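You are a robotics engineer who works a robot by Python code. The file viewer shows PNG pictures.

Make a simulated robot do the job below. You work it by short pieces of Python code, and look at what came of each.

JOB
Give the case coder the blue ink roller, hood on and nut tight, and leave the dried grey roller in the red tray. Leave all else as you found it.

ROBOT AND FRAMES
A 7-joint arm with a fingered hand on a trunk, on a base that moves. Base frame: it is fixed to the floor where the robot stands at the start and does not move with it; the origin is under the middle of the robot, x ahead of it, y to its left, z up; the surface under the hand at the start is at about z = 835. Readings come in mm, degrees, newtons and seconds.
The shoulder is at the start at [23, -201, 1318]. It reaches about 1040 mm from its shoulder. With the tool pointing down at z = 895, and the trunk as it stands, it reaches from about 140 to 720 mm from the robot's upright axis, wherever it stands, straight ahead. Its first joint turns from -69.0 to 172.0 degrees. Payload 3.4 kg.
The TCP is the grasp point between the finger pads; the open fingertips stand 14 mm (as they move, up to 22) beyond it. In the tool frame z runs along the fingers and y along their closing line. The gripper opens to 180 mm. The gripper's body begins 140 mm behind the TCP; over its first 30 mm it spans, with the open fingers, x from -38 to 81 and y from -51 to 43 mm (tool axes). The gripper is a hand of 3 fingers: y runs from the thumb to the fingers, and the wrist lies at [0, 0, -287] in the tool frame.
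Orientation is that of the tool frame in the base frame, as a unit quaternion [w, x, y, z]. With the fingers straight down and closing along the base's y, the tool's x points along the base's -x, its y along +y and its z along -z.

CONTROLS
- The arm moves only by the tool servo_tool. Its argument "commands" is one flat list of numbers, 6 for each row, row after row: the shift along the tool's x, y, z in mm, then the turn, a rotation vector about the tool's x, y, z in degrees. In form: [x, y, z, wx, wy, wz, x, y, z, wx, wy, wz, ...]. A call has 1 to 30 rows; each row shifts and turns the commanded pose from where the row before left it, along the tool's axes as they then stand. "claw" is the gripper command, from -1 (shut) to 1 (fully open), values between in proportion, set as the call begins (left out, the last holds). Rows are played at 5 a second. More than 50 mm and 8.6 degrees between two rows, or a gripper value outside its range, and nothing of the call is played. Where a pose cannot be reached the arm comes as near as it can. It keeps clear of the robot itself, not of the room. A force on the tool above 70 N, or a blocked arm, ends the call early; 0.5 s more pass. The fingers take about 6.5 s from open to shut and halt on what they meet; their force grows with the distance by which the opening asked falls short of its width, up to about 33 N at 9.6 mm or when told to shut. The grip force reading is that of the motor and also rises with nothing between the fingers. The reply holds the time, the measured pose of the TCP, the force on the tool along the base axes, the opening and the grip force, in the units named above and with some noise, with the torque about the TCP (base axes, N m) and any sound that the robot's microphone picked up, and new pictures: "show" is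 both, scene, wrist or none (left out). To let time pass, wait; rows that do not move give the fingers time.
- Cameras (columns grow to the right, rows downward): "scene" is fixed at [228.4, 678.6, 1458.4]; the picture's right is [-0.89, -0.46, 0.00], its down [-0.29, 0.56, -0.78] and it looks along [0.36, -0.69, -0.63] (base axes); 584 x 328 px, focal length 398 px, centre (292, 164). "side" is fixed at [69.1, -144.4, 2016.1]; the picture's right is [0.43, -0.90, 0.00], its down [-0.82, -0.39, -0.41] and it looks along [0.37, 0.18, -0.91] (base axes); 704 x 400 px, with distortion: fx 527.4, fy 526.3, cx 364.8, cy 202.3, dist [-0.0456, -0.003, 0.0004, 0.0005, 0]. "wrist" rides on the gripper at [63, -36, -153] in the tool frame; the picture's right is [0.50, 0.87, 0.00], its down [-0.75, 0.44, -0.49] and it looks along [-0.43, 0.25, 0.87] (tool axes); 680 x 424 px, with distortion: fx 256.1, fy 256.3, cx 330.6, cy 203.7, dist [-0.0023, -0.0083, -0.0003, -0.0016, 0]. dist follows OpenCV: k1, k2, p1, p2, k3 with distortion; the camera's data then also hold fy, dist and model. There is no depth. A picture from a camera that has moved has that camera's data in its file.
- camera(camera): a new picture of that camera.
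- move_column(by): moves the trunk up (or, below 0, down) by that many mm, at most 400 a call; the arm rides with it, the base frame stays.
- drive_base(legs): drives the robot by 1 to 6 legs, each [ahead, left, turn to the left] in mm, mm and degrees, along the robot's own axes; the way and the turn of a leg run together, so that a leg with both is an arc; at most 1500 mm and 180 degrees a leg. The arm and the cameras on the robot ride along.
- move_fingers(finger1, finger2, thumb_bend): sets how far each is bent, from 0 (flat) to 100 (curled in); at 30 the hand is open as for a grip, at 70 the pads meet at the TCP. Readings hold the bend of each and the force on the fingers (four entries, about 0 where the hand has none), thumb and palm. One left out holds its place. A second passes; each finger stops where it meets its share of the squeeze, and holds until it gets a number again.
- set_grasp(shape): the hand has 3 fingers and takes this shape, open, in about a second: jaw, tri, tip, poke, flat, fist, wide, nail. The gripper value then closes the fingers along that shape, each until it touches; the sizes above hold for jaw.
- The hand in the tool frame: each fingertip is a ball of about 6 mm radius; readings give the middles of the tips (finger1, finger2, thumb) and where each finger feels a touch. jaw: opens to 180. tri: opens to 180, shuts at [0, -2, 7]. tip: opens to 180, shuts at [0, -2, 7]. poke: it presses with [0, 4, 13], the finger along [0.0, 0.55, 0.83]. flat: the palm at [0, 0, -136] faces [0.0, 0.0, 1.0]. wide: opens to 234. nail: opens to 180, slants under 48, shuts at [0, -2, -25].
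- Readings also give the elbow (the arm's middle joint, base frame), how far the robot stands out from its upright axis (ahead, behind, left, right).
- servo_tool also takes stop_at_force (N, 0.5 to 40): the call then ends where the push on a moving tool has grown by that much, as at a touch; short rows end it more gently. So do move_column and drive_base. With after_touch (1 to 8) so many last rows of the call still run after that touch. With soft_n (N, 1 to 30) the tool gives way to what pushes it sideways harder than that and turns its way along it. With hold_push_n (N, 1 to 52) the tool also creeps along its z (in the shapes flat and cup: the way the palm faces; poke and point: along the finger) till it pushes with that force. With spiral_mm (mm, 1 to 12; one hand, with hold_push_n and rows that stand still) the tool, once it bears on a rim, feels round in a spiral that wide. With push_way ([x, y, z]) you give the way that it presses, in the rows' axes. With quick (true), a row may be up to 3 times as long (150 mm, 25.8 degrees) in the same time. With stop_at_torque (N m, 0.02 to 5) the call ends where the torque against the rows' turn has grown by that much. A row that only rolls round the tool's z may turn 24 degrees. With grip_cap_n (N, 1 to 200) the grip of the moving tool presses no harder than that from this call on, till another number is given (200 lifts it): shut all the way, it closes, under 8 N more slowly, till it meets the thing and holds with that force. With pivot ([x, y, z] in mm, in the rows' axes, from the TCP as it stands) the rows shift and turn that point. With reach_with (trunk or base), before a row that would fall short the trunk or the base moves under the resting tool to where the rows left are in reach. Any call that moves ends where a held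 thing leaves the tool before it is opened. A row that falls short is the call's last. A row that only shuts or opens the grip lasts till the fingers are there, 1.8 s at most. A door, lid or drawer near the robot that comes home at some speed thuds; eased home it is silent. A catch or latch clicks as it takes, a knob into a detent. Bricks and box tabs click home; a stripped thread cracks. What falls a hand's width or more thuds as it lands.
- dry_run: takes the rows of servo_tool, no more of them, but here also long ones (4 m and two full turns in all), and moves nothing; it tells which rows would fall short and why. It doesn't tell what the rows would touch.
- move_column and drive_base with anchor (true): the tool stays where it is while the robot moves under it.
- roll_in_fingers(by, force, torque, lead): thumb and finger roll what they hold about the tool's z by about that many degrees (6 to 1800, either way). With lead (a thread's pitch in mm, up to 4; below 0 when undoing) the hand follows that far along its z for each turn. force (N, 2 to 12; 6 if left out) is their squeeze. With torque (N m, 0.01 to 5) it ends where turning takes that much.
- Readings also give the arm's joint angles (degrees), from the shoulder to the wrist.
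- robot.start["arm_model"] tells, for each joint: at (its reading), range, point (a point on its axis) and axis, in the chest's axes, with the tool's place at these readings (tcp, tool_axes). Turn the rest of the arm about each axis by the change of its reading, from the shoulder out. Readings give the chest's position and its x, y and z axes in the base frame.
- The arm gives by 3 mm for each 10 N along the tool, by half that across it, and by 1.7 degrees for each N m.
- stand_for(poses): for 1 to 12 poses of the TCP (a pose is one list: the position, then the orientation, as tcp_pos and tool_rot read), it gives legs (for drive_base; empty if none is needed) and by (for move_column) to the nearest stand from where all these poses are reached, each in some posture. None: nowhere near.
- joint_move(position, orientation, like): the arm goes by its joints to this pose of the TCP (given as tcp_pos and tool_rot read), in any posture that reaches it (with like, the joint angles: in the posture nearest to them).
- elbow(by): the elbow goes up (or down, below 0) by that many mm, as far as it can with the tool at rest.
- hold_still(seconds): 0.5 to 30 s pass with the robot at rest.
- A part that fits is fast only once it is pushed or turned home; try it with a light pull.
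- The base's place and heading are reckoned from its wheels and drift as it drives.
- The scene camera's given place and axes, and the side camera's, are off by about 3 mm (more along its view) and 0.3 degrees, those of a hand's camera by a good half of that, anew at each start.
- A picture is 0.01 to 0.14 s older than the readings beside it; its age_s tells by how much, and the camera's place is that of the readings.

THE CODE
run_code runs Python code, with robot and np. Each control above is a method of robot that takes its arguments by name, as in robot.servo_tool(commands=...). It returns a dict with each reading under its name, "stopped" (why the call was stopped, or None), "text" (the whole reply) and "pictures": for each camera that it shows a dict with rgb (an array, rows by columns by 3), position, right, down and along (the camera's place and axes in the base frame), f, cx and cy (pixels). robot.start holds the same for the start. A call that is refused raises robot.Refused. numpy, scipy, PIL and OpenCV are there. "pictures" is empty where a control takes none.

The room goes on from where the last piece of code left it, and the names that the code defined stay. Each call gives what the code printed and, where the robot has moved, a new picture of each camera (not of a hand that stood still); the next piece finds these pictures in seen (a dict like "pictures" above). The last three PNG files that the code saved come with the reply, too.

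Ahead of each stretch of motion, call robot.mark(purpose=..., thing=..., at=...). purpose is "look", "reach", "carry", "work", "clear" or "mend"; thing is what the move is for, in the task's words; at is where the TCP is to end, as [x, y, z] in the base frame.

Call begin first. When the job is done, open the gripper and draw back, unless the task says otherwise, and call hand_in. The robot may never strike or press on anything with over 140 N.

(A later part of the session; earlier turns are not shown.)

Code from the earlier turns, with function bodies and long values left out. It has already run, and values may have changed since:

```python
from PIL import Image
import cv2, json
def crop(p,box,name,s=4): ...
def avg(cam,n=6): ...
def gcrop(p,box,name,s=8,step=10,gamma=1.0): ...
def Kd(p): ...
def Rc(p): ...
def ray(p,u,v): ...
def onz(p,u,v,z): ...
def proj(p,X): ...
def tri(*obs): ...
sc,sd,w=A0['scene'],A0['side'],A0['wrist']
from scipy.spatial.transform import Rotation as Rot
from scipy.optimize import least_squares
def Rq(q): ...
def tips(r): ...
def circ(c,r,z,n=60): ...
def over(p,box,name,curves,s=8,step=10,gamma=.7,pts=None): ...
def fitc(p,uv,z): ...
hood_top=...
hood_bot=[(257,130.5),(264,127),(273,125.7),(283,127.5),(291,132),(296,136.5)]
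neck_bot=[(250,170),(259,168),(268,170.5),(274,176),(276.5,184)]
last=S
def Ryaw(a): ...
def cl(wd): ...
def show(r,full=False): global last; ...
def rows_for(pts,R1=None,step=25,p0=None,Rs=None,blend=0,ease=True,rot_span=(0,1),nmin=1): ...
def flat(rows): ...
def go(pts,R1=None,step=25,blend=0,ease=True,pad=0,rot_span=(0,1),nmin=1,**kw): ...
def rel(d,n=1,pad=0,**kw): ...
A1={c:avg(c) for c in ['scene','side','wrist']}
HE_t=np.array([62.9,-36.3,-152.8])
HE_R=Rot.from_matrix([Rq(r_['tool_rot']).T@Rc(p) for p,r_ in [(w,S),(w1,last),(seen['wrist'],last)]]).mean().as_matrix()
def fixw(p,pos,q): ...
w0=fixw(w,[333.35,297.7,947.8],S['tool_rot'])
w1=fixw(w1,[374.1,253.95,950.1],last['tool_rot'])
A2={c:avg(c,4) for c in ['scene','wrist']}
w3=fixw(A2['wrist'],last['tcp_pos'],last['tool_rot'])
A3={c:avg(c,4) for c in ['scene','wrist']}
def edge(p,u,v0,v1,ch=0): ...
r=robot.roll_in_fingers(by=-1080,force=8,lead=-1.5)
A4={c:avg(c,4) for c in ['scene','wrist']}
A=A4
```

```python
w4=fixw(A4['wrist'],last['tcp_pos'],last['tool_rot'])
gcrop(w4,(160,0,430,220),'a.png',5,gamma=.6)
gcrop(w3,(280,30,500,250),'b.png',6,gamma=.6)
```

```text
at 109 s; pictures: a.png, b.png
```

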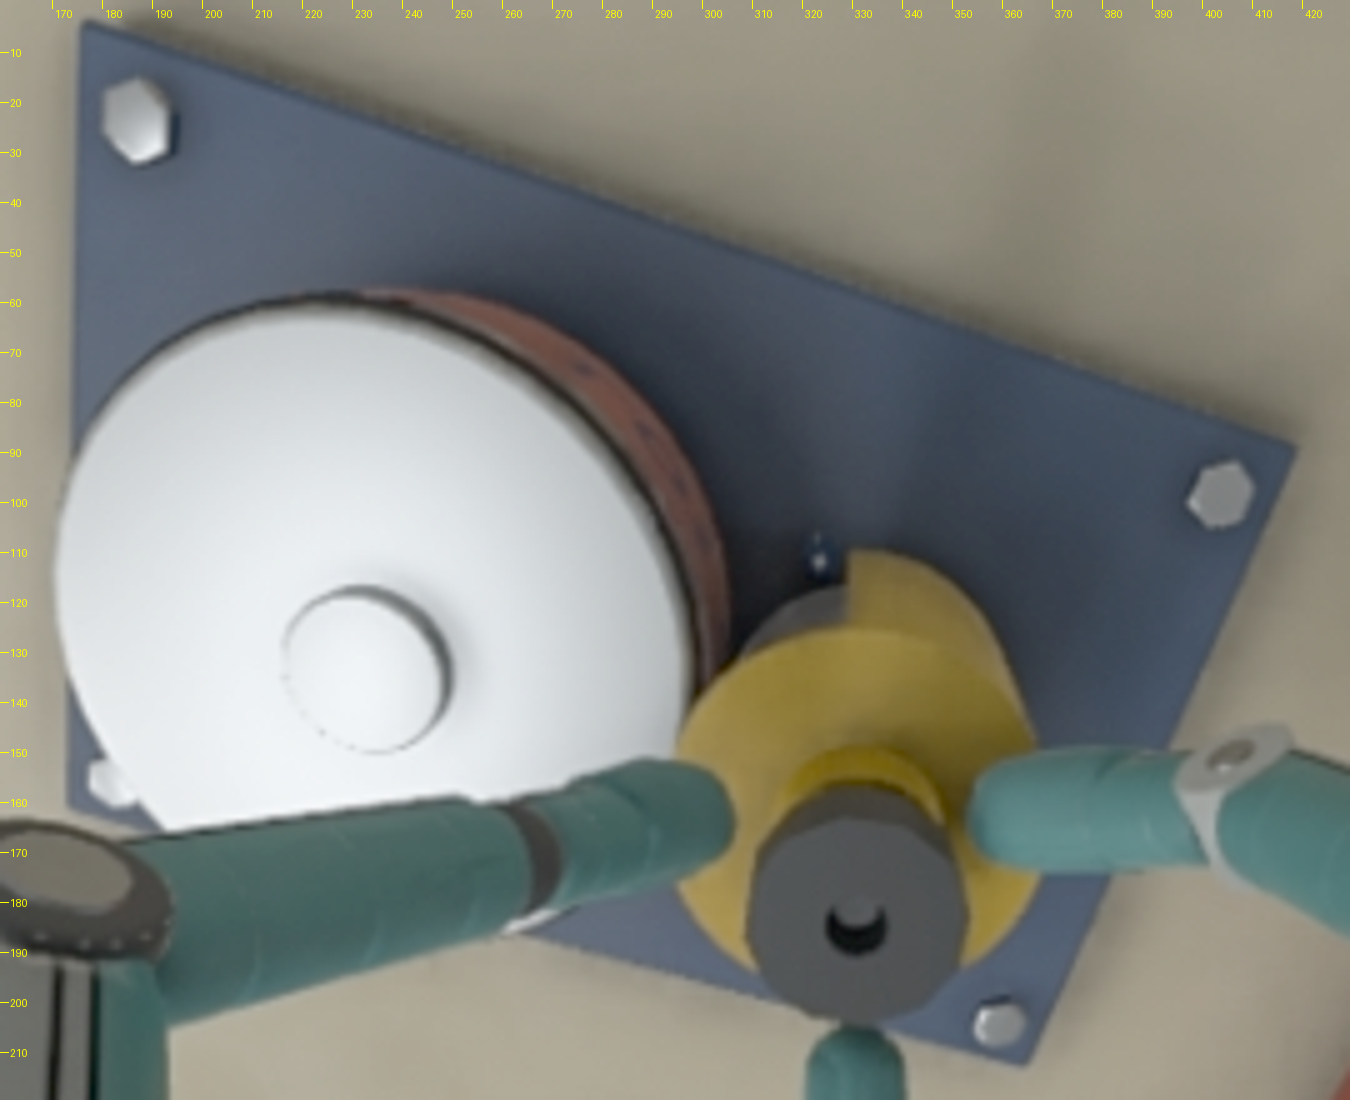

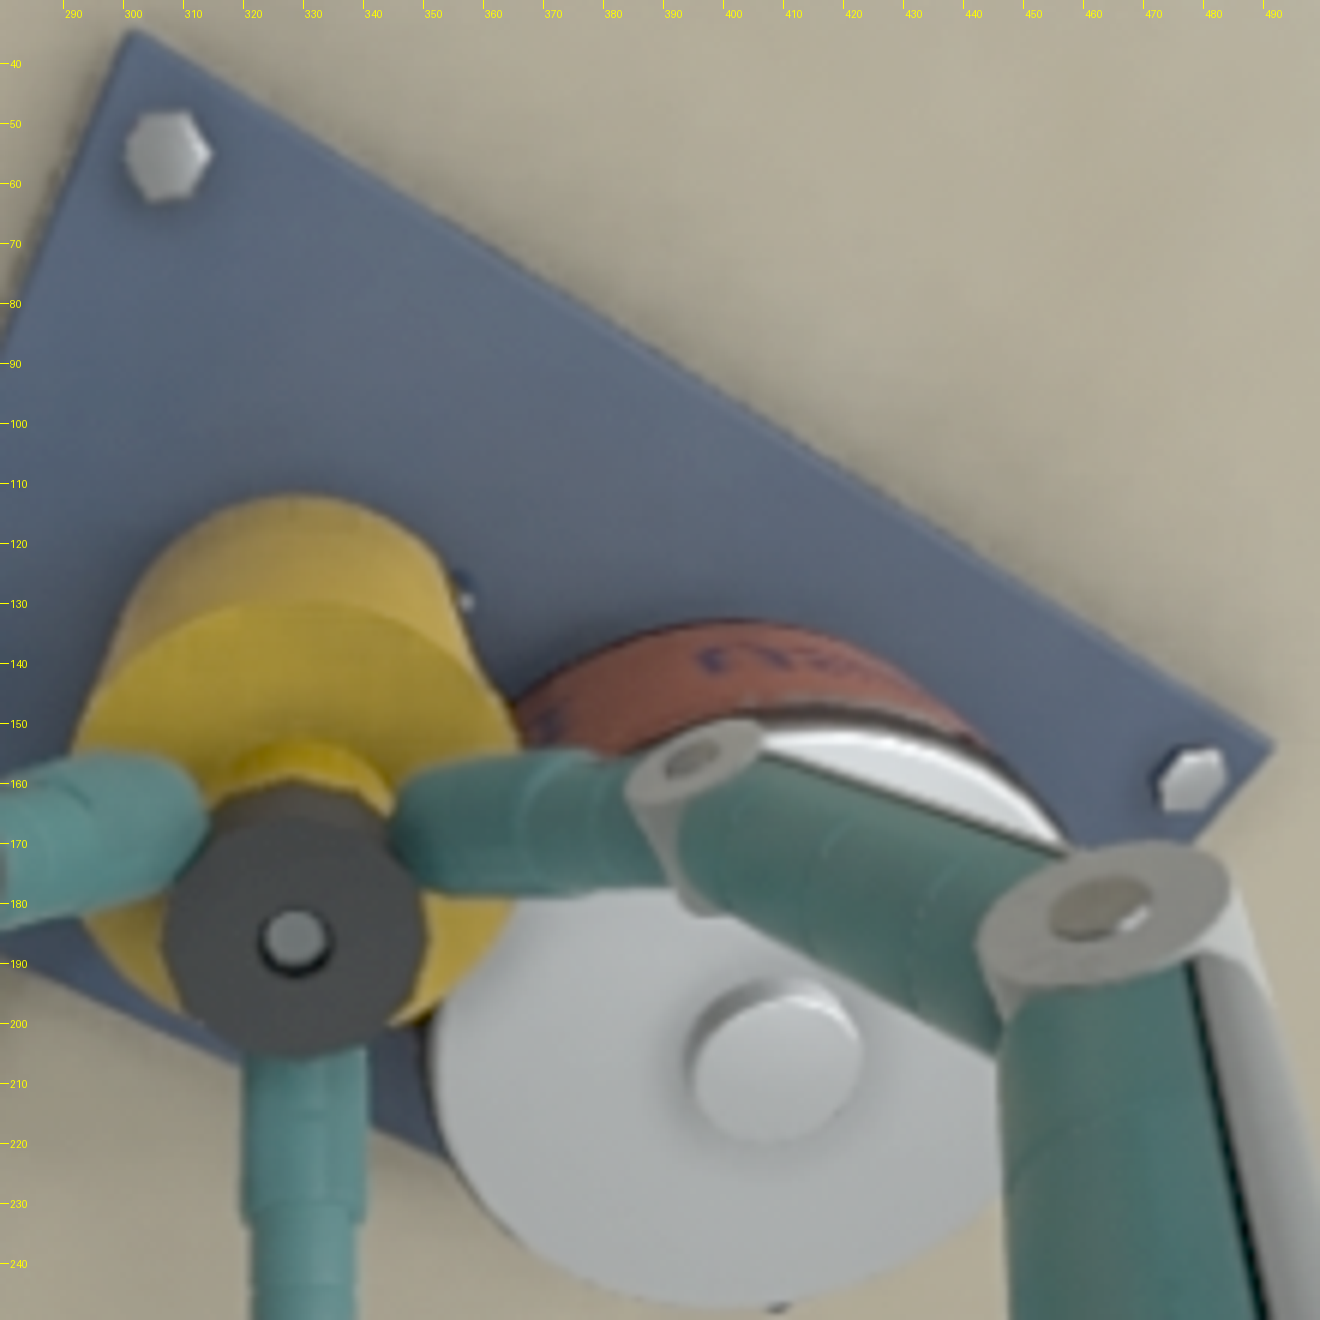

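```python
views={'w0':w0,'w1':w1,'w3':w3,'w4':w4}
obs={'sp':[('w0',250.5,200.5),('w1',333.5,179.3),('w3',328.7,185.7),('w4',330.7,180.2),('sc',329.7,241.2),('sd',259.6,216.5)],
'bnr':[('w0',245,74.2),('w1',311.4,53.5),('w3',307.3,55.7),('w4',359.5,204.4),('sc',366.3,264.7),('sd',274.2,261.3)],
'bfr':[('w0',209.2,181),('w4',403.8,98.5),('sc',308.7,243.3),('sd',296.8,219.2)],
'bnl':[('w0',420,170.7),('w1',478.8,156.7),('w3',478.3,159.5),('sd',203.5,230.4)],
'bfl':[('w4',186.7,24),('sc',261.6,326.6)],
'hub':[('w0',343,218.3),('w1',410.7,201.8),('w3',408.8,206.8),('w4',232,134.2),('sc',311,288.3)],
'cnl':[('w0',433.5,165),('w1',491.5,150.3),('w3',491.8,153.8),('w4',172.8,160.8)],
'cnr':[('w0',239.3,53.7),('w1',305.3,32.5),('w3',301.2,34.2),('w4',365,213),('sc',373.5,264),('sd',277,268.8)],
'cfl':[('w0',363.5,254.3),('w1',410,243.5),('w3',409,248.5),('w4',175.8,3.5)],
'cfr':[('w0',198.5,183),('w4',419,89),('sc',306,239.3),('sd',303.5,218.5)],
'pin':[('w0',298.7,143),('w1',360.3,126.4),('w3',357.2,129.6)],
'blue':[('sc',310.1,114.7),('sd',474.3,215)]}
def pert(p,d):
    p=dict(p); p['position']=p['position']+d[:3]; p['right'],p['down'],p['along']=(Rot.from_rotvec(d[3:6],degrees=True).as_matrix()@Rc(p)).T; return p
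def wcam(p,he,d=np.zeros(6)):
    p=dict(p); R=Rot.from_rotvec(d[3:],degrees=True).as_matrix()@p['R']
    p['position']=p['tcp']+d[:3]+R@(HE_t+he[:3]); p['right'],p['down'],p['along']=(R@Rot.from_rotvec(he[3:],degrees=True).as_matrix()@HE_R).T; return p
def BA():
    vn=list(views); pn=list(obs); allv=dict(views,sc=sc,sd=sd)
    X0=np.array([tri(*[(allv[v],a,b) for v,a,b in obs[k]])[0] for k in pn])
    n=18+6*len(vn)
    def cams(x):
        c={v:wcam(views[v],x[:6],x[18+6*i:24+6*i]) for i,v in enumerate(vn)}; c['sc']=pert(sc,x[6:12]); c['sd']=pert(sd,x[12:18]); return c
    def f(x):
        c=cams(x); X=x[n:].reshape(-1,3)
        res=[x[:6]/[1.7,1.7,2,.17,.17,.17],x[6:12]/[3.5,3.5,3.5,.3,.3,.3],x[12:18]/[3.5,3.5,4,.3,.3,.3],x[18:n]/np.tile([.3,.3,.3,.06,.06,.06],len(vn))]
        for i,k in enumerate(pn):
            for v,a,b in obs[k]: res.append((proj(c[v],X[i])[0]-[a,b])/.4)
        return np.concatenate(res)
    s=least_squares(f,np.r_[np.zeros(n),X0.ravel()],loss='soft_l1')
    print('he',s.x[:6],'sc',s.x[6:12],'sd',s.x[12:18],'rms',np.sqrt(np.mean(s.fun**2)),np.abs(s.fun).max())
    X=dict(zip(pn,s.x[n:].reshape(-1,3)))
    for k in X: print(k,X[k])
    return s.x[:6],cams(s.x),X
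he,C,XP=BA()
for z in [906,909,912,915]: print('hood',z,fitc(C['w0'],hood_top,z),fitc(C['w0'],neck_bot,z))
for z in [840,843,847]: print('hoodb',z,fitc(C['w0'],hood_bot,z))
print([onz(C['w4'],330.7,184.7,z) for z in (944,946,948,950)])
```

```text
he [-0.59  0.64  0.23 -0.11 -0.06  0.11] sc [ 0.58 -2.72  0.33 -0.07 -0.03 -0.11] sd [-0.96 -1.12  0.45 -0.11  0.01 -0.  ] rms 0.5629369852092103 3.4793663799263026
sp [373.77 256.36 942.1 ]
bnr [317.21 203.32 850.46]
bfr [433.08 206.51 850.77]
bnl [311.7  393.74 851.67]
bfl [427.63 397.27 850.08]
hub [371.38 332.91 909.08]
cnl [300.41 405.76 844.88]
cnr [306.1  191.5  844.66]
cfl [438.88 408.18 846.2 ]
cfr [444.68 195.51 845.14]
pin [346.42 270.69 857.97]
blue [ 609.51 -171.56  887.34]
hood 906 (array([377.36, 256.46,  31.56]), np.float64(0.58)) (array([377.39, 256.23,  13.33]), np.float64(0.14))
hood 909 (array([375.71, 256.54,  31.08]), np.float64(0.57)) (array([375.74, 256.31,  13.12]), np.float64(0.14))
hood 912 (array([374.06, 256.62,  30.59]), np.float64(0.56)) (array([374.09, 256.4 ,  12.91]), np.float64(0.14))
hood 915 (array([372.41, 256.7 ,  30.1 ]), np.float64(0.55)) (array([372.44, 256.48,  12.71]), np.float64(0.13))
hoodb 840 (array([374.72, 255.47,  29.27]), np.float64(0.08))
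hoodb 843 (array([373.52, 255.54,  28.94]), np.float64(0.08))
hoodb 847 (array([371.91, 255.64,  28.49]), np.float64(0.08))
[array([371.41, 255.54, 944.  ]), array([372.3 , 255.84, 946.  ]), array([373.19, 256.14, 948.  ]), array([374.07, 256.43, 950.  ])]
at 109 s; pictures: none, as the robot has not moved
```

```python
SC,SD=C['sc'],C['sd']
def cam(c,n=4):
    p=avg(c,n)
    if c=='wrist': return wcam(fixw(p,last['tcp_pos'],last['tool_rot']),he)
    q=dict(SC if c=='scene' else SD); q['rgb']=p['rgb']; return q
r=robot.roll_in_fingers(by=-1800,force=8,lead=-1.5); show(r,True)
W=cam('wrist');Z=cam('scene')
gcrop(W,(275,110,395,240),'a.png',8,gamma=.6)
gcrop(Z,(290,200,370,280),'b.png',12,gamma=.7)
```

```text
t: 124.3
tcp_pos: [373.2, 255.5, 952.5]
tool_rot: [0.0, 0.995, -0.097, 0.0]
ft_force: [1.2, -1.0, -0.2]
moment: [0.0, 0.0, 0.0]
gripper_width: 24.5
gripper_force: 5.3
shape: tip
bend: [65.0, 64.0, 64.0]
finger forces: [5.4, 6.1, 0.0, 0.0, 5.9, 0.0]
fingertips: [[14.9, 7.1, 7.2], [-17.2, 9.7, 6.8], [0.7, -17.7, 6.9]]
touch: [[10.9, 6.9, 6.3], [-13.2, 8.8, 7.8], [-1.1, -14.4, 7.1]]
joint angles: [79.2, -8.6, -92.9, 99.9, 78.7, -90.7, -150.2]
elbow: [390.8, -111.5, 1246.0]
trunk travel left (down, up): [-424.0, 118.0]
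robot x, y, heading: [-1.6, -0.6, -0.0]
stands out: [468.0, 285.0, 328.0, 269.0]
chest position: [7.0, 0.2, 1316.8]
chest axes: [[0.9999, 0.0, -0.0117], [0.0, 1.0, 0.0006], [0.0117, -0.0006, 0.9999]]
fingers rolled: -180.0
strokes: 2
stopped: it has come off its thread and is still held
at 124 s; pictures: scene, wrist, side, a.png, b.png
```

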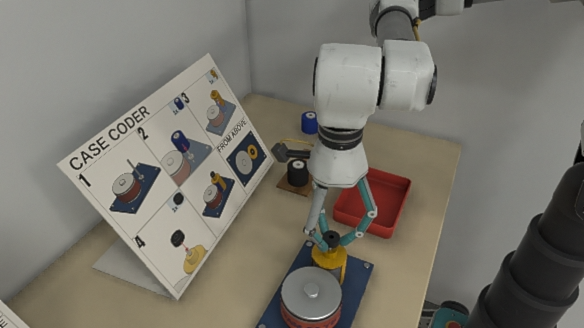

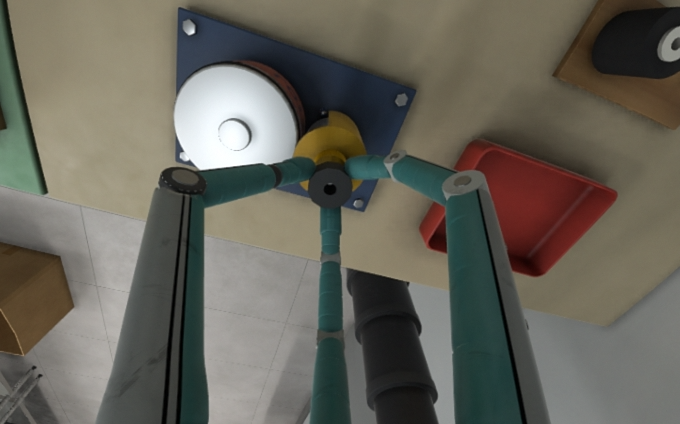

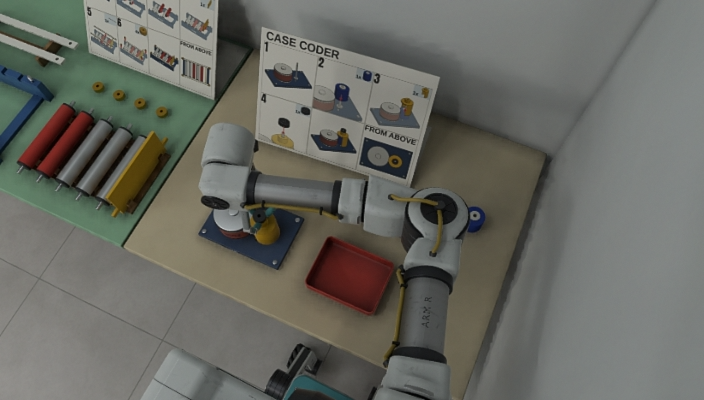

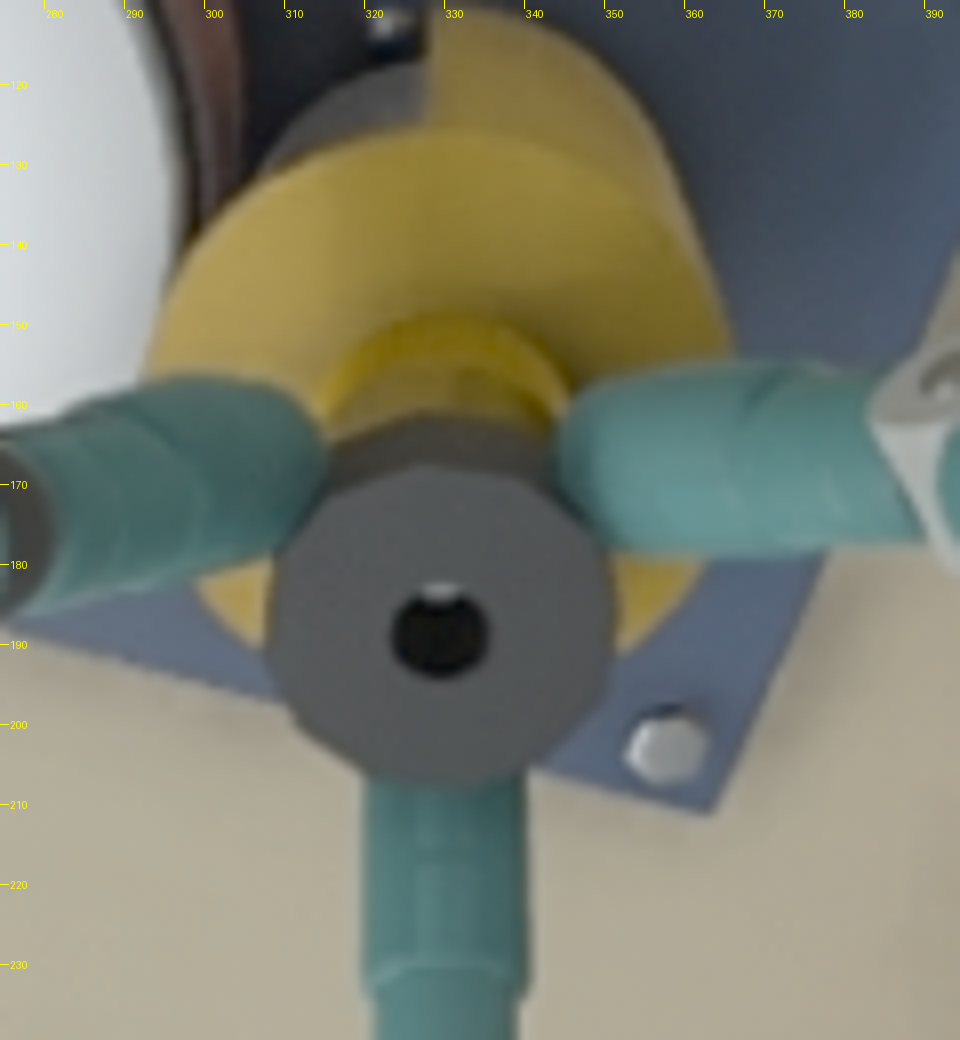

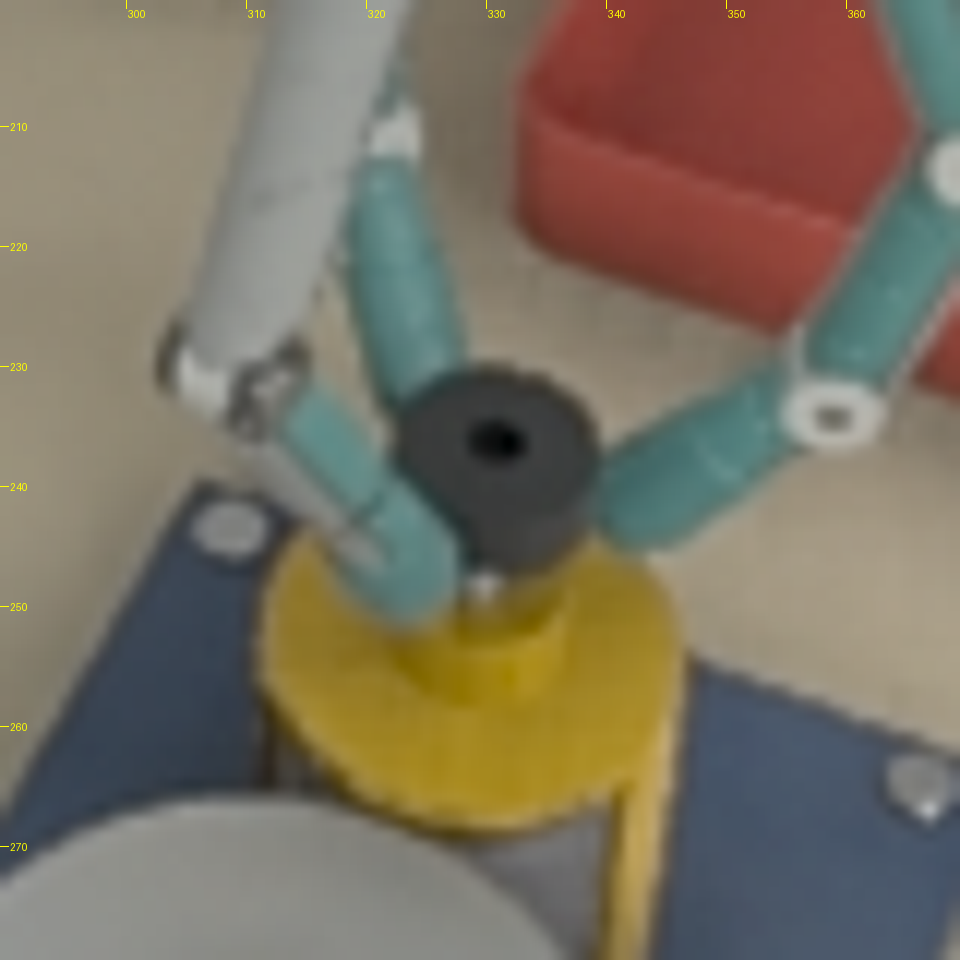

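```python
Wn=W; NUT_OFF=last
D=cam('side'); 
SD['rgb']=A3['side']['rgb'] if 'side' in A3 else A1['side']['rgb']
def topview(p,z,name,x=(200,750),y=(-300,520),s=1.6):
    xs=np.arange(x[1],x[0],-1/s); ys=np.arange(y[1],y[0],-1/s)
    Y,X=np.meshgrid(ys,xs); uv=proj(p,np.c_[X.ravel(),Y.ravel(),np.full(X.size,z)]).reshape(*X.shape,2).astype(np.float32)
    im=cv2.remap(p['rgb'],uv[...,0],uv[...,1],cv2.INTER_CUBIC)
    im=(255*(im/255.)**.75).astype(np.uint8)
    for xx in range(x[0],x[1],50):
        cv2.line(im,(0,int((x[1]-xx)*s)),(im.shape[1],int((x[1]-xx)*s)),(255,255,255),1); cv2.putText(im,str(xx),(2,int((x[1]-xx)*s)-2),0,.4,(255,255,0))
    for yy in range(y[0],y[1],50):
        cv2.line(im,(int((y[1]-yy)*s),0),(int((y[1]-yy)*s),im.shape[0]),(255,255,255),1); cv2.putText(im,str(yy),(int((y[1]-yy)*s)+2,12),0,.4,(255,255,0))
    Image.fromarray(im).save(name)
topview(D,837,'a.png'); topview(Z,837,'b.png')
print('sign TL',tri((Z,57,164.5),(D,262,27)),'TR',tri((Z,208.5,53),(D,440,77)),'BL',tri((Z,178,300),(D,255,139.5)))
print('tray',tri((Z,392,227),(D,304.5,283)),tri((Z,411.5,179),(D,370,315)))
print([onz(Wn,329.5,188.5,z) for z in (950,952,954,956)])
```

```text
sign TL (array([ 737.6 ,  431.44, 1096.97]), [0.5, 0.5]) TR (array([ 777.77,   13.17, 1100.27]), [0.1, 0.1]) BL (array([586.91, 416.29, 838.26]), [0.3, 0.3])
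tray (array([298.2, 111.2, 872.5]), [0.0, 0.0]) (array([298.47, -51.05, 871.37]), [1.7, 1.7])
[array([368.66, 254.38, 950.  ]), array([369.6 , 254.69, 952.  ]), array([370.53, 255.  , 954.  ]), array([371.47, 255.31, 956.  ])]
at 124 s; pictures: a.png, b.png
```

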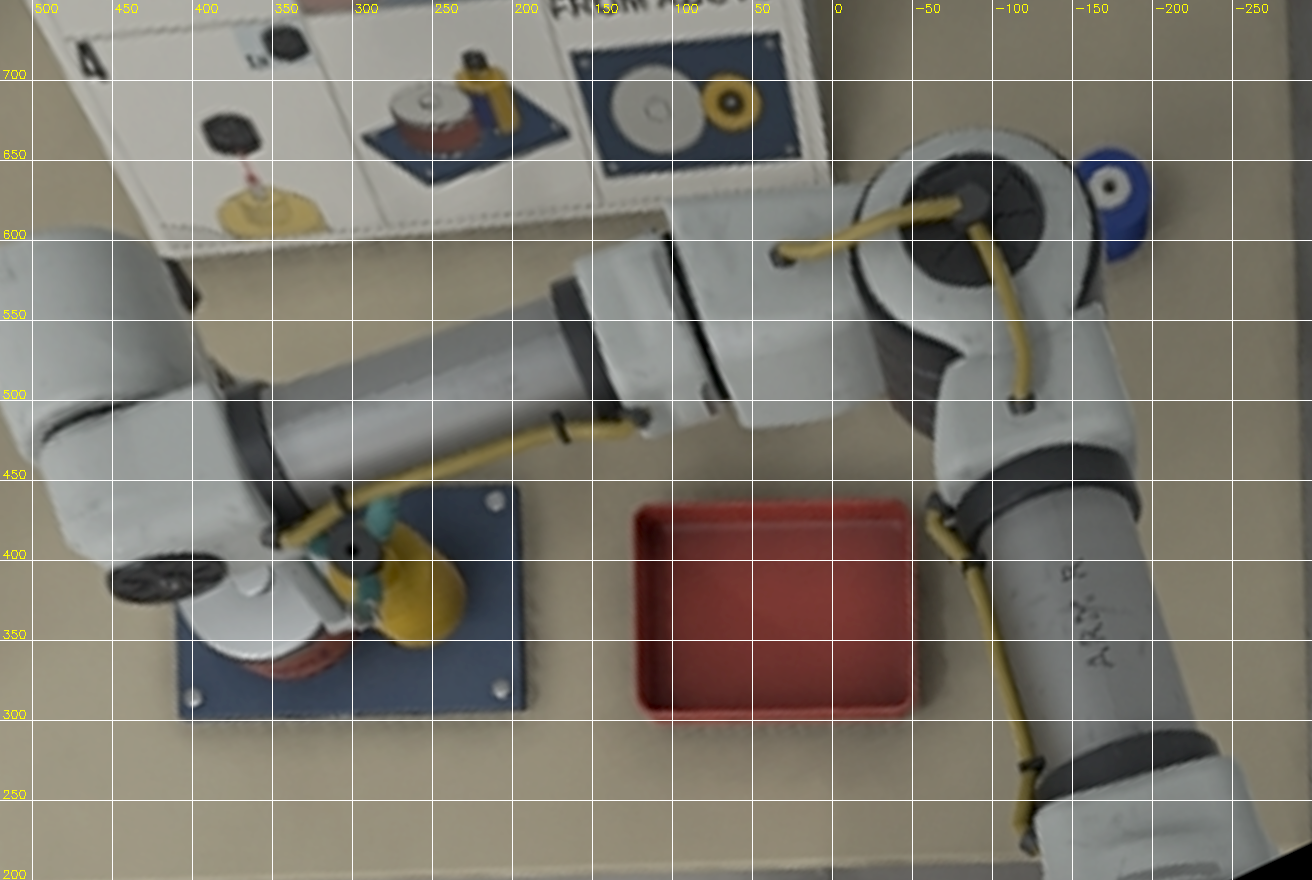

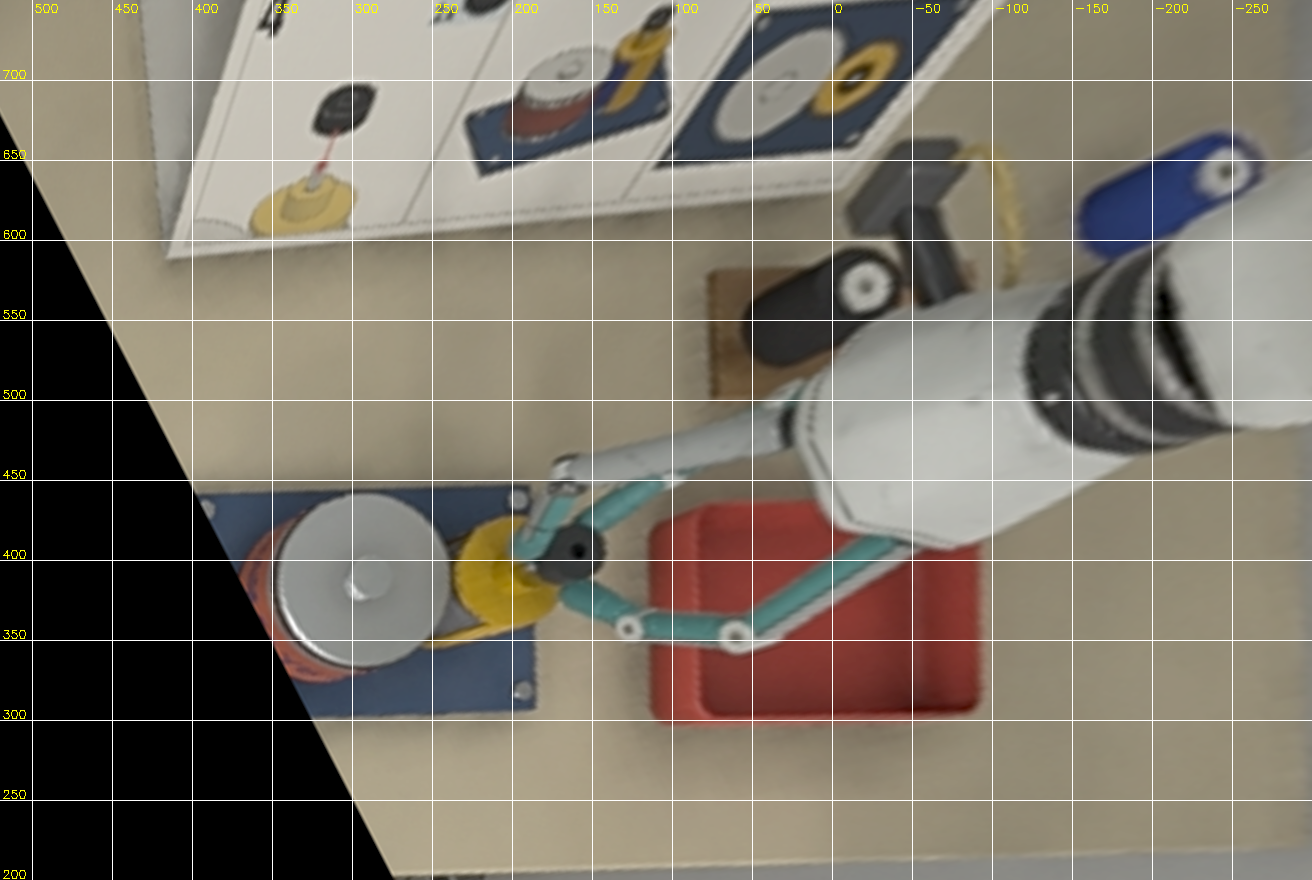

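```python
RH=Ryaw(120)
robot.mark(purpose='carry',thing='nut',at=[505,285,850])
r=go([[373.2,255.5,985],[505,285,975],[505,285,862]],RH,step=26,blend=[18,55])
print(r['elbow'],r['joint angles'])
W=cam('wrist');Z=cam('scene')
gcrop(W,(275,110,395,240),'a.png',6,gamma=.6)
u,v=proj(Z,last['tcp_pos'])[0].astype(int); gcrop(Z,(u-40,v-40,u+40,v+40),'b.png',10,gamma=.7)
gcrop(Z,(290,210,370,290),'c.png',12,gamma=.7)
```

```text
t 127.9 stop None | pos [505.7, 285.2, 862.0] rot [0.28, -0.14, 120.0] F [-1.0, 0.5, -0.4] M [-0.04, -0.01, 0.02] w 24.0 g 6.4 ff [5.8, 7.3, 0.1, 0.0, 4.0, 0.1] tips [[14.8, 9.4, 7.1], [-16.9, 10.4, 8.9], [0.7, -15.7, 7.0]] {'touch': [[11.3, 7.7, 7.2], [-13.7, 9.6, 7.5], [-0.6, -12.6, 7.0]]}
[358.7, -49.1, 1204.1] [72.1, -18.1, -94.7, 62.7, 73.7, -83.0, -127.5]
at 128 s; pictures: scene, wrist, side, a.png, b.png, c.png
```

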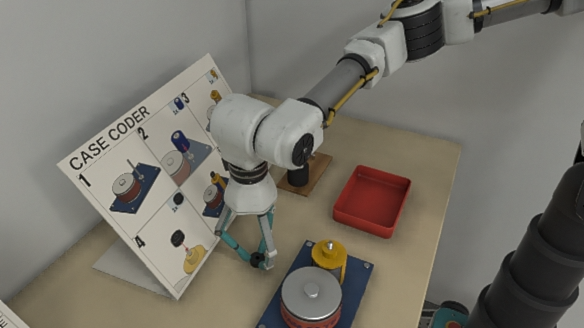

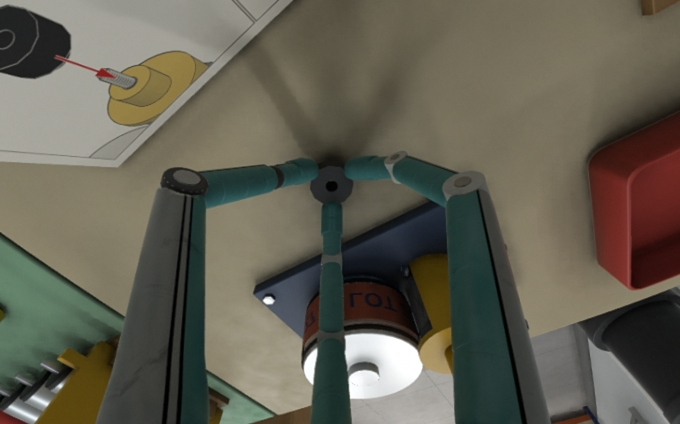

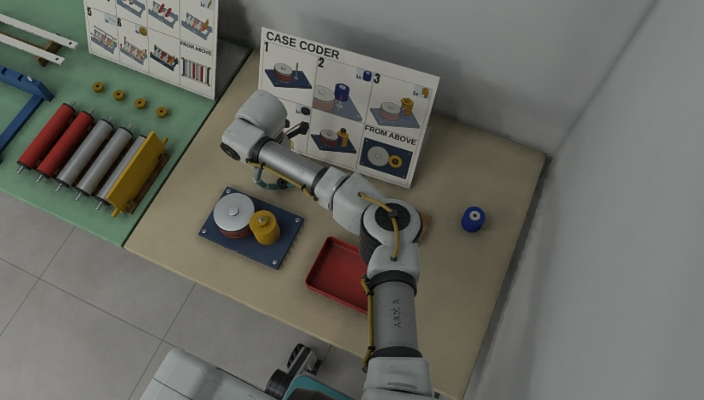

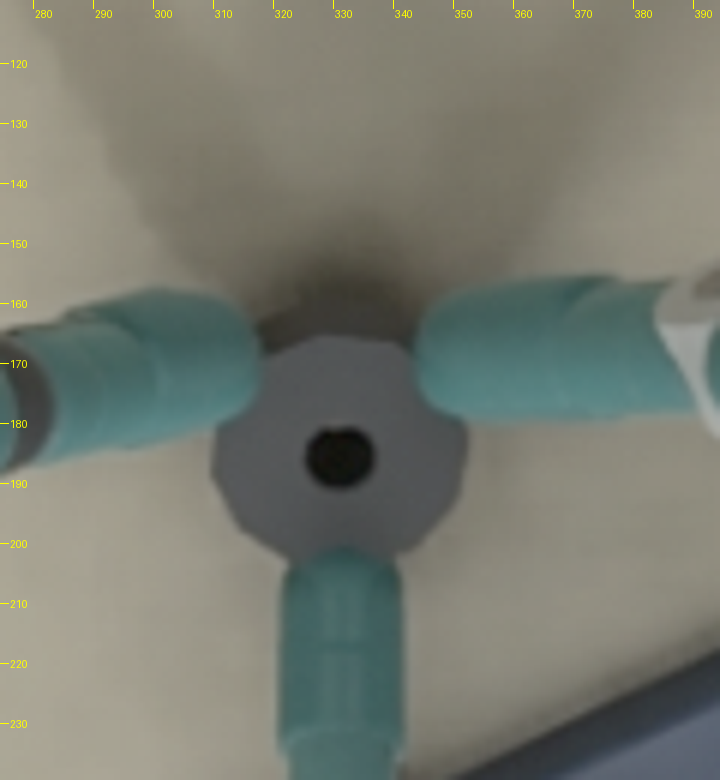

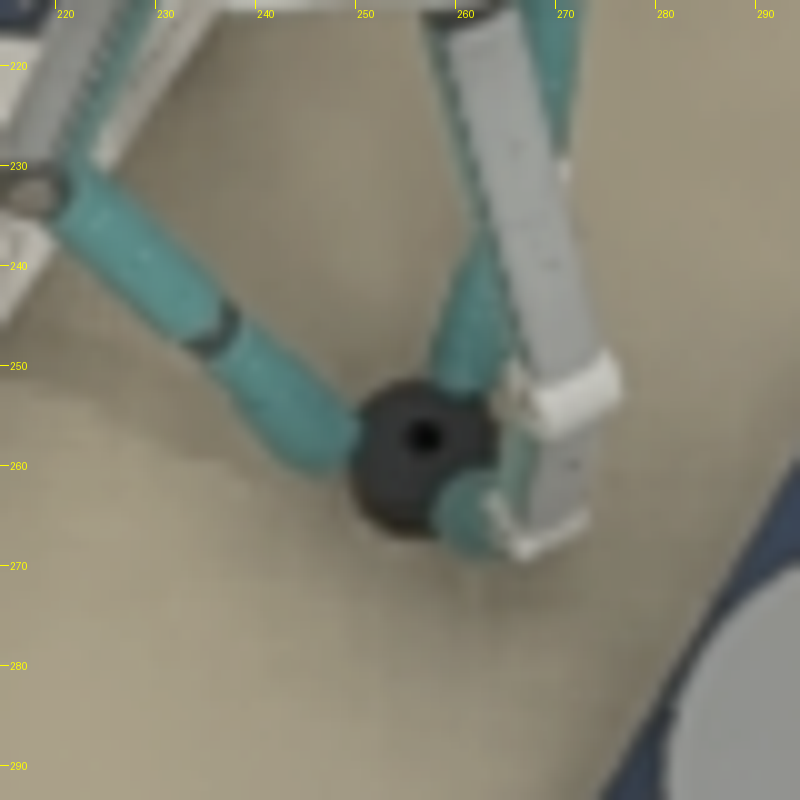

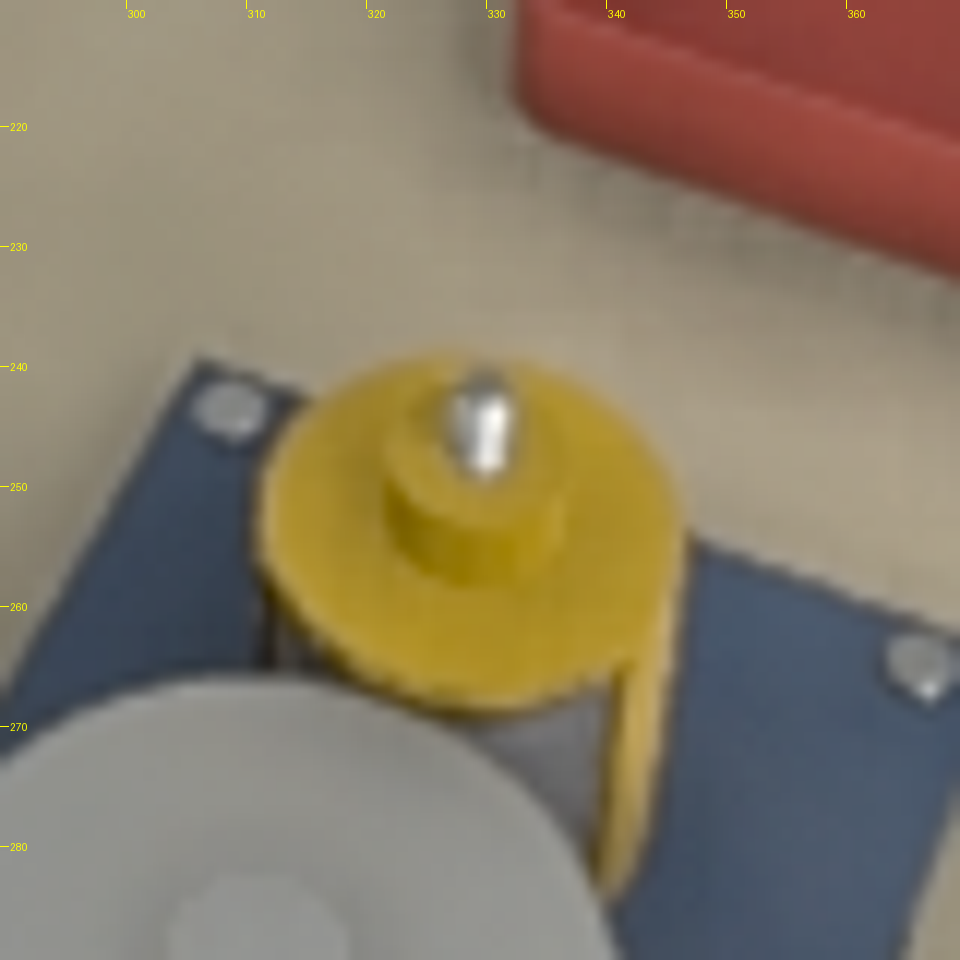

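```python
print(tri((W,331.2,185.7),(Z,256.7,257.3)))
r=rel([0,0,-13],n=9,stop_at_force=2.0)
W=cam('wrist');Z=cam('scene')
gcrop(W,(275,110,395,240),'a.png',6,gamma=.6)
u,v=proj(Z,last['tcp_pos'])[0].astype(int); gcrop(Z,(u-40,v-40,u+40,v+40),'b.png',10,gamma=.7)
```

```text
(array([502.87, 286.55, 858.05]), [0.5, 0.5])
t 129.7 stop stopped in row 6: the force on the tool changed by as much as was asked; the commanded pose now lies on the row's line, as far along as the tool got | pos [506.1, 286.1, 858.3] rot [0.28, 0.0, 120.0] F [-0.8, -0.1, 0.7] M [-0.01, 0.01, 0.02] w 23.1 g 5.5 ff [5.9, 8.0, 0.0, 0.0, 4.1, 0.1] tips [[14.5, 9.0, 8.3], [-16.9, 10.4, 8.9], [-0.5, -17.2, 6.6]] {'touch': [[11.7, 7.6, 8.0], [-13.4, 8.7, 7.7], [-1.4, -12.2, 6.8]]}
at 130 s; pictures: scene, wrist, side, a.png, b.png
```

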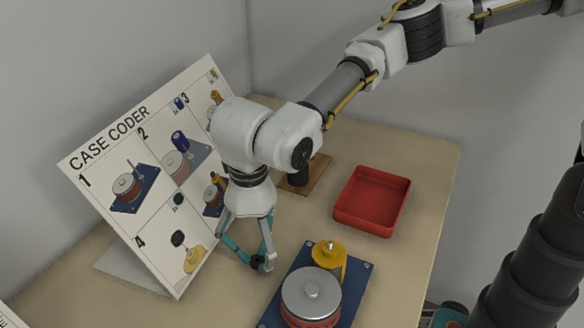

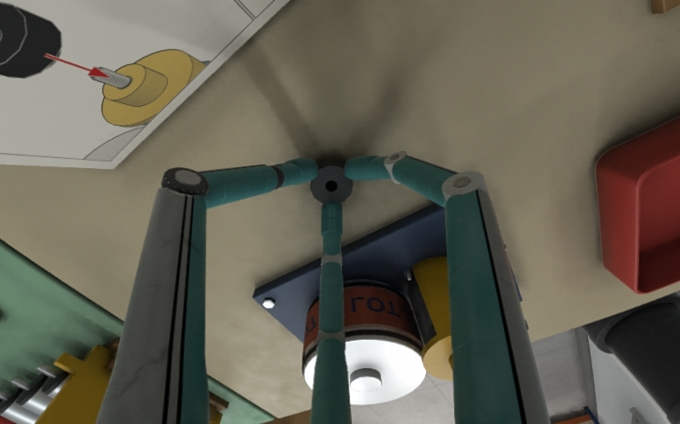

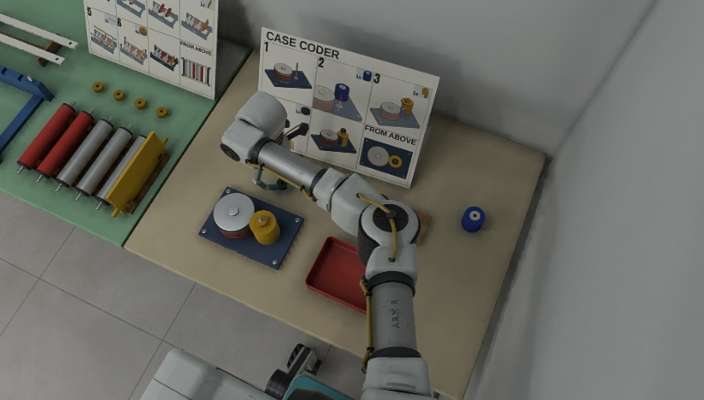

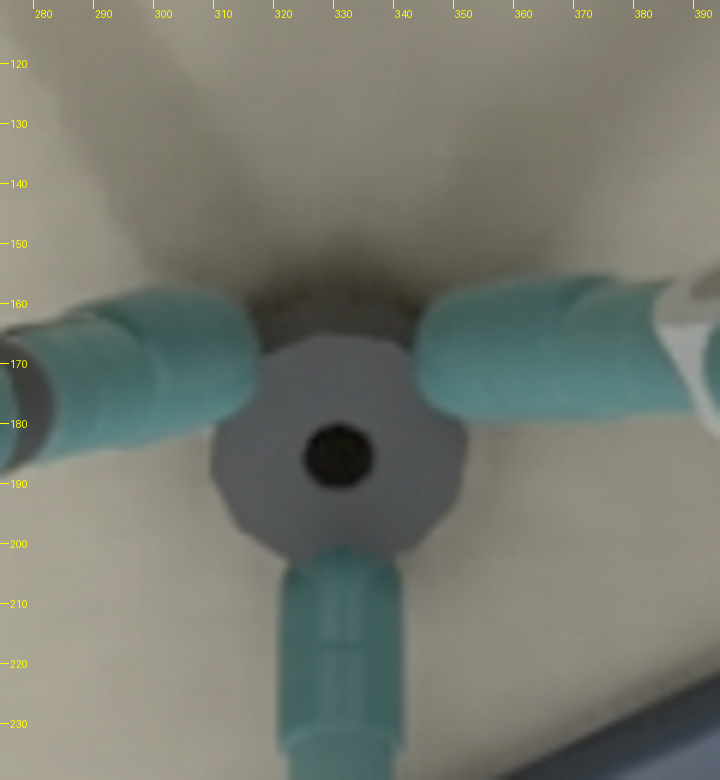

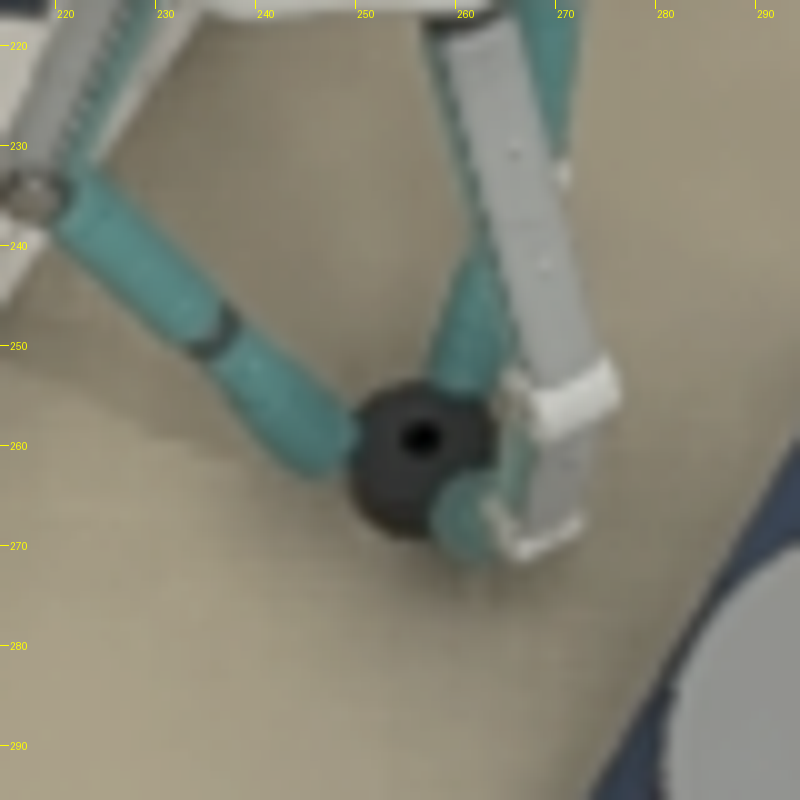

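```python
r=rel([0,0,-6],n=6,stop_at_force=3.5)
W=cam('wrist');Z=cam('scene')
gcrop(W,(275,110,395,240),'a.png',6,gamma=.6)
```

```text
t 131.2 stop stopped in row 5: the force on the tool changed by as much as was asked; the commanded pose now lies on the row's line, as far along as the tool got | pos [504.0, 286.5, 858.2] rot [0.28, 0.0, 120.0] F [0.2, 1.6, 2.6] M [-0.02, 0.03, 0.0] w 23.1 g 6.0 ff [6.0, 8.2, 0.1, 0.0, 4.1, 0.0] tips [[14.5, 9.0, 8.3], [-16.9, 10.4, 8.9], [-0.5, -17.2, 6.6]] {'touch': [[10.9, 8.3, 7.7], [-13.0, 9.5, 7.7], [-0.2, -11.9, 7.4]]}
at 131 s; pictures: scene, wrist, side, a.png
```

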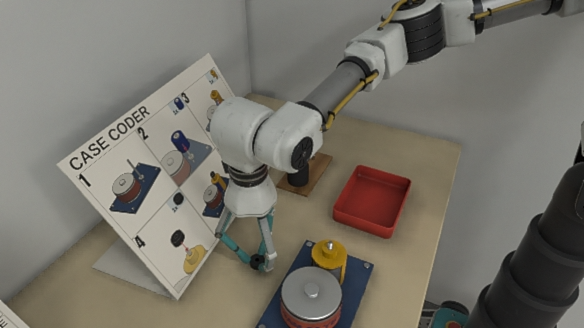

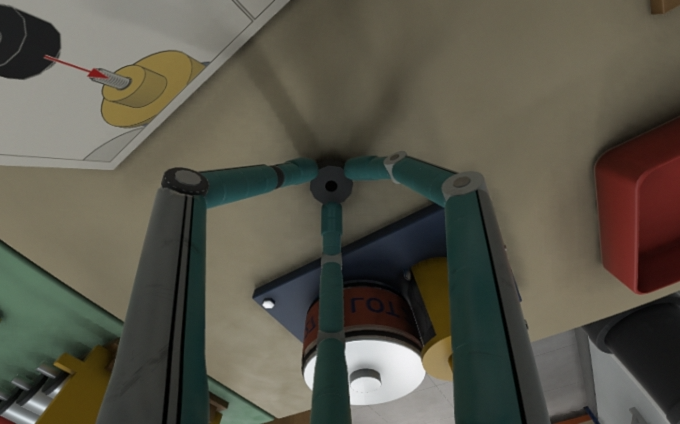

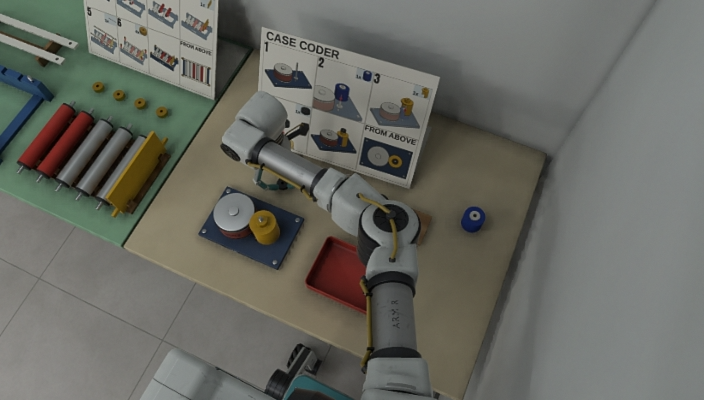

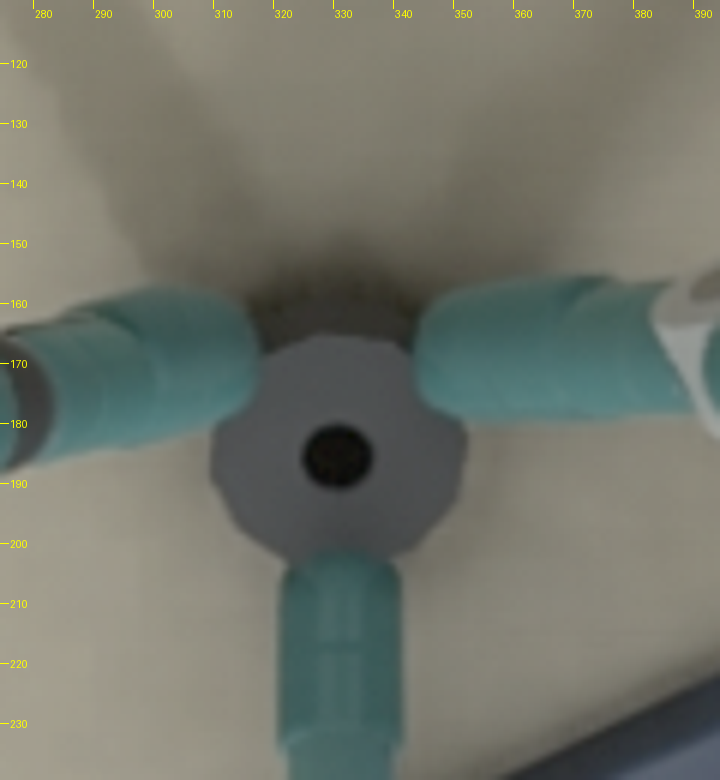

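```python
NUT_SET=last; Wnut=W
robot.mark(purpose='clear',thing='nut',at=[505,286,900])
r=robot.servo_tool(commands=[0]*6,claw=cl(46),show='wrist'); show(r)
Wnut2=cam('wrist')
robot.mark(purpose='reach',thing='hood',at=[373.5,256.2,929])
r=go([[505,286,980],[373.5,256.2,980],[373.5,256.2,936]],RH,step=28,blend=[55,22])
W=cam('wrist');Z=cam('scene');D=cam('side')
SP=np.array([373.5,256.2])
over(W,(275,100,395,230),'a.png',[circ(SP,3.2,942),circ(SP,13,927),circ(SP,30,912.5)],8,gamma=.6)
gcrop(Z,(230,210,370,290),'b.png',9,gamma=.7)
gcrop(Wnut2,(275,110,395,240),'c.png',6,gamma=.6)
```

```text
t 132.5 stop None | pos [505.3, 285.7, 857.1] rot [0.28, -0.14, 120.0] F [-0.8, -0.1, -0.9] M [-0.01, 0.02, 0.02] w 46.3 g 0.0 ff [0.1, 0.0, 0.0, 0.0, 0.0, 0.1] tips [[25.5, 15.0, 8.0], [-25.5, 15.3, 7.4], [-0.2, -29.3, 6.7]] {}
t 136.0 stop None | pos [373.7, 257.5, 937.1] rot [0.28, -0.14, 120.0] F [-0.1, 0.2, -1.3] M [0.0, 0.0, -0.02] w 46.4 g 0.0 ff [0.0, 0.0, 0.0, 0.0, 0.0, 0.0] tips [[25.5, 15.0, 8.0], [-25.5, 15.3, 7.4], [-0.2, -29.3, 6.7]] {}
at 136 s; pictures: scene, wrist, side, a.png, b.png, c.png
```

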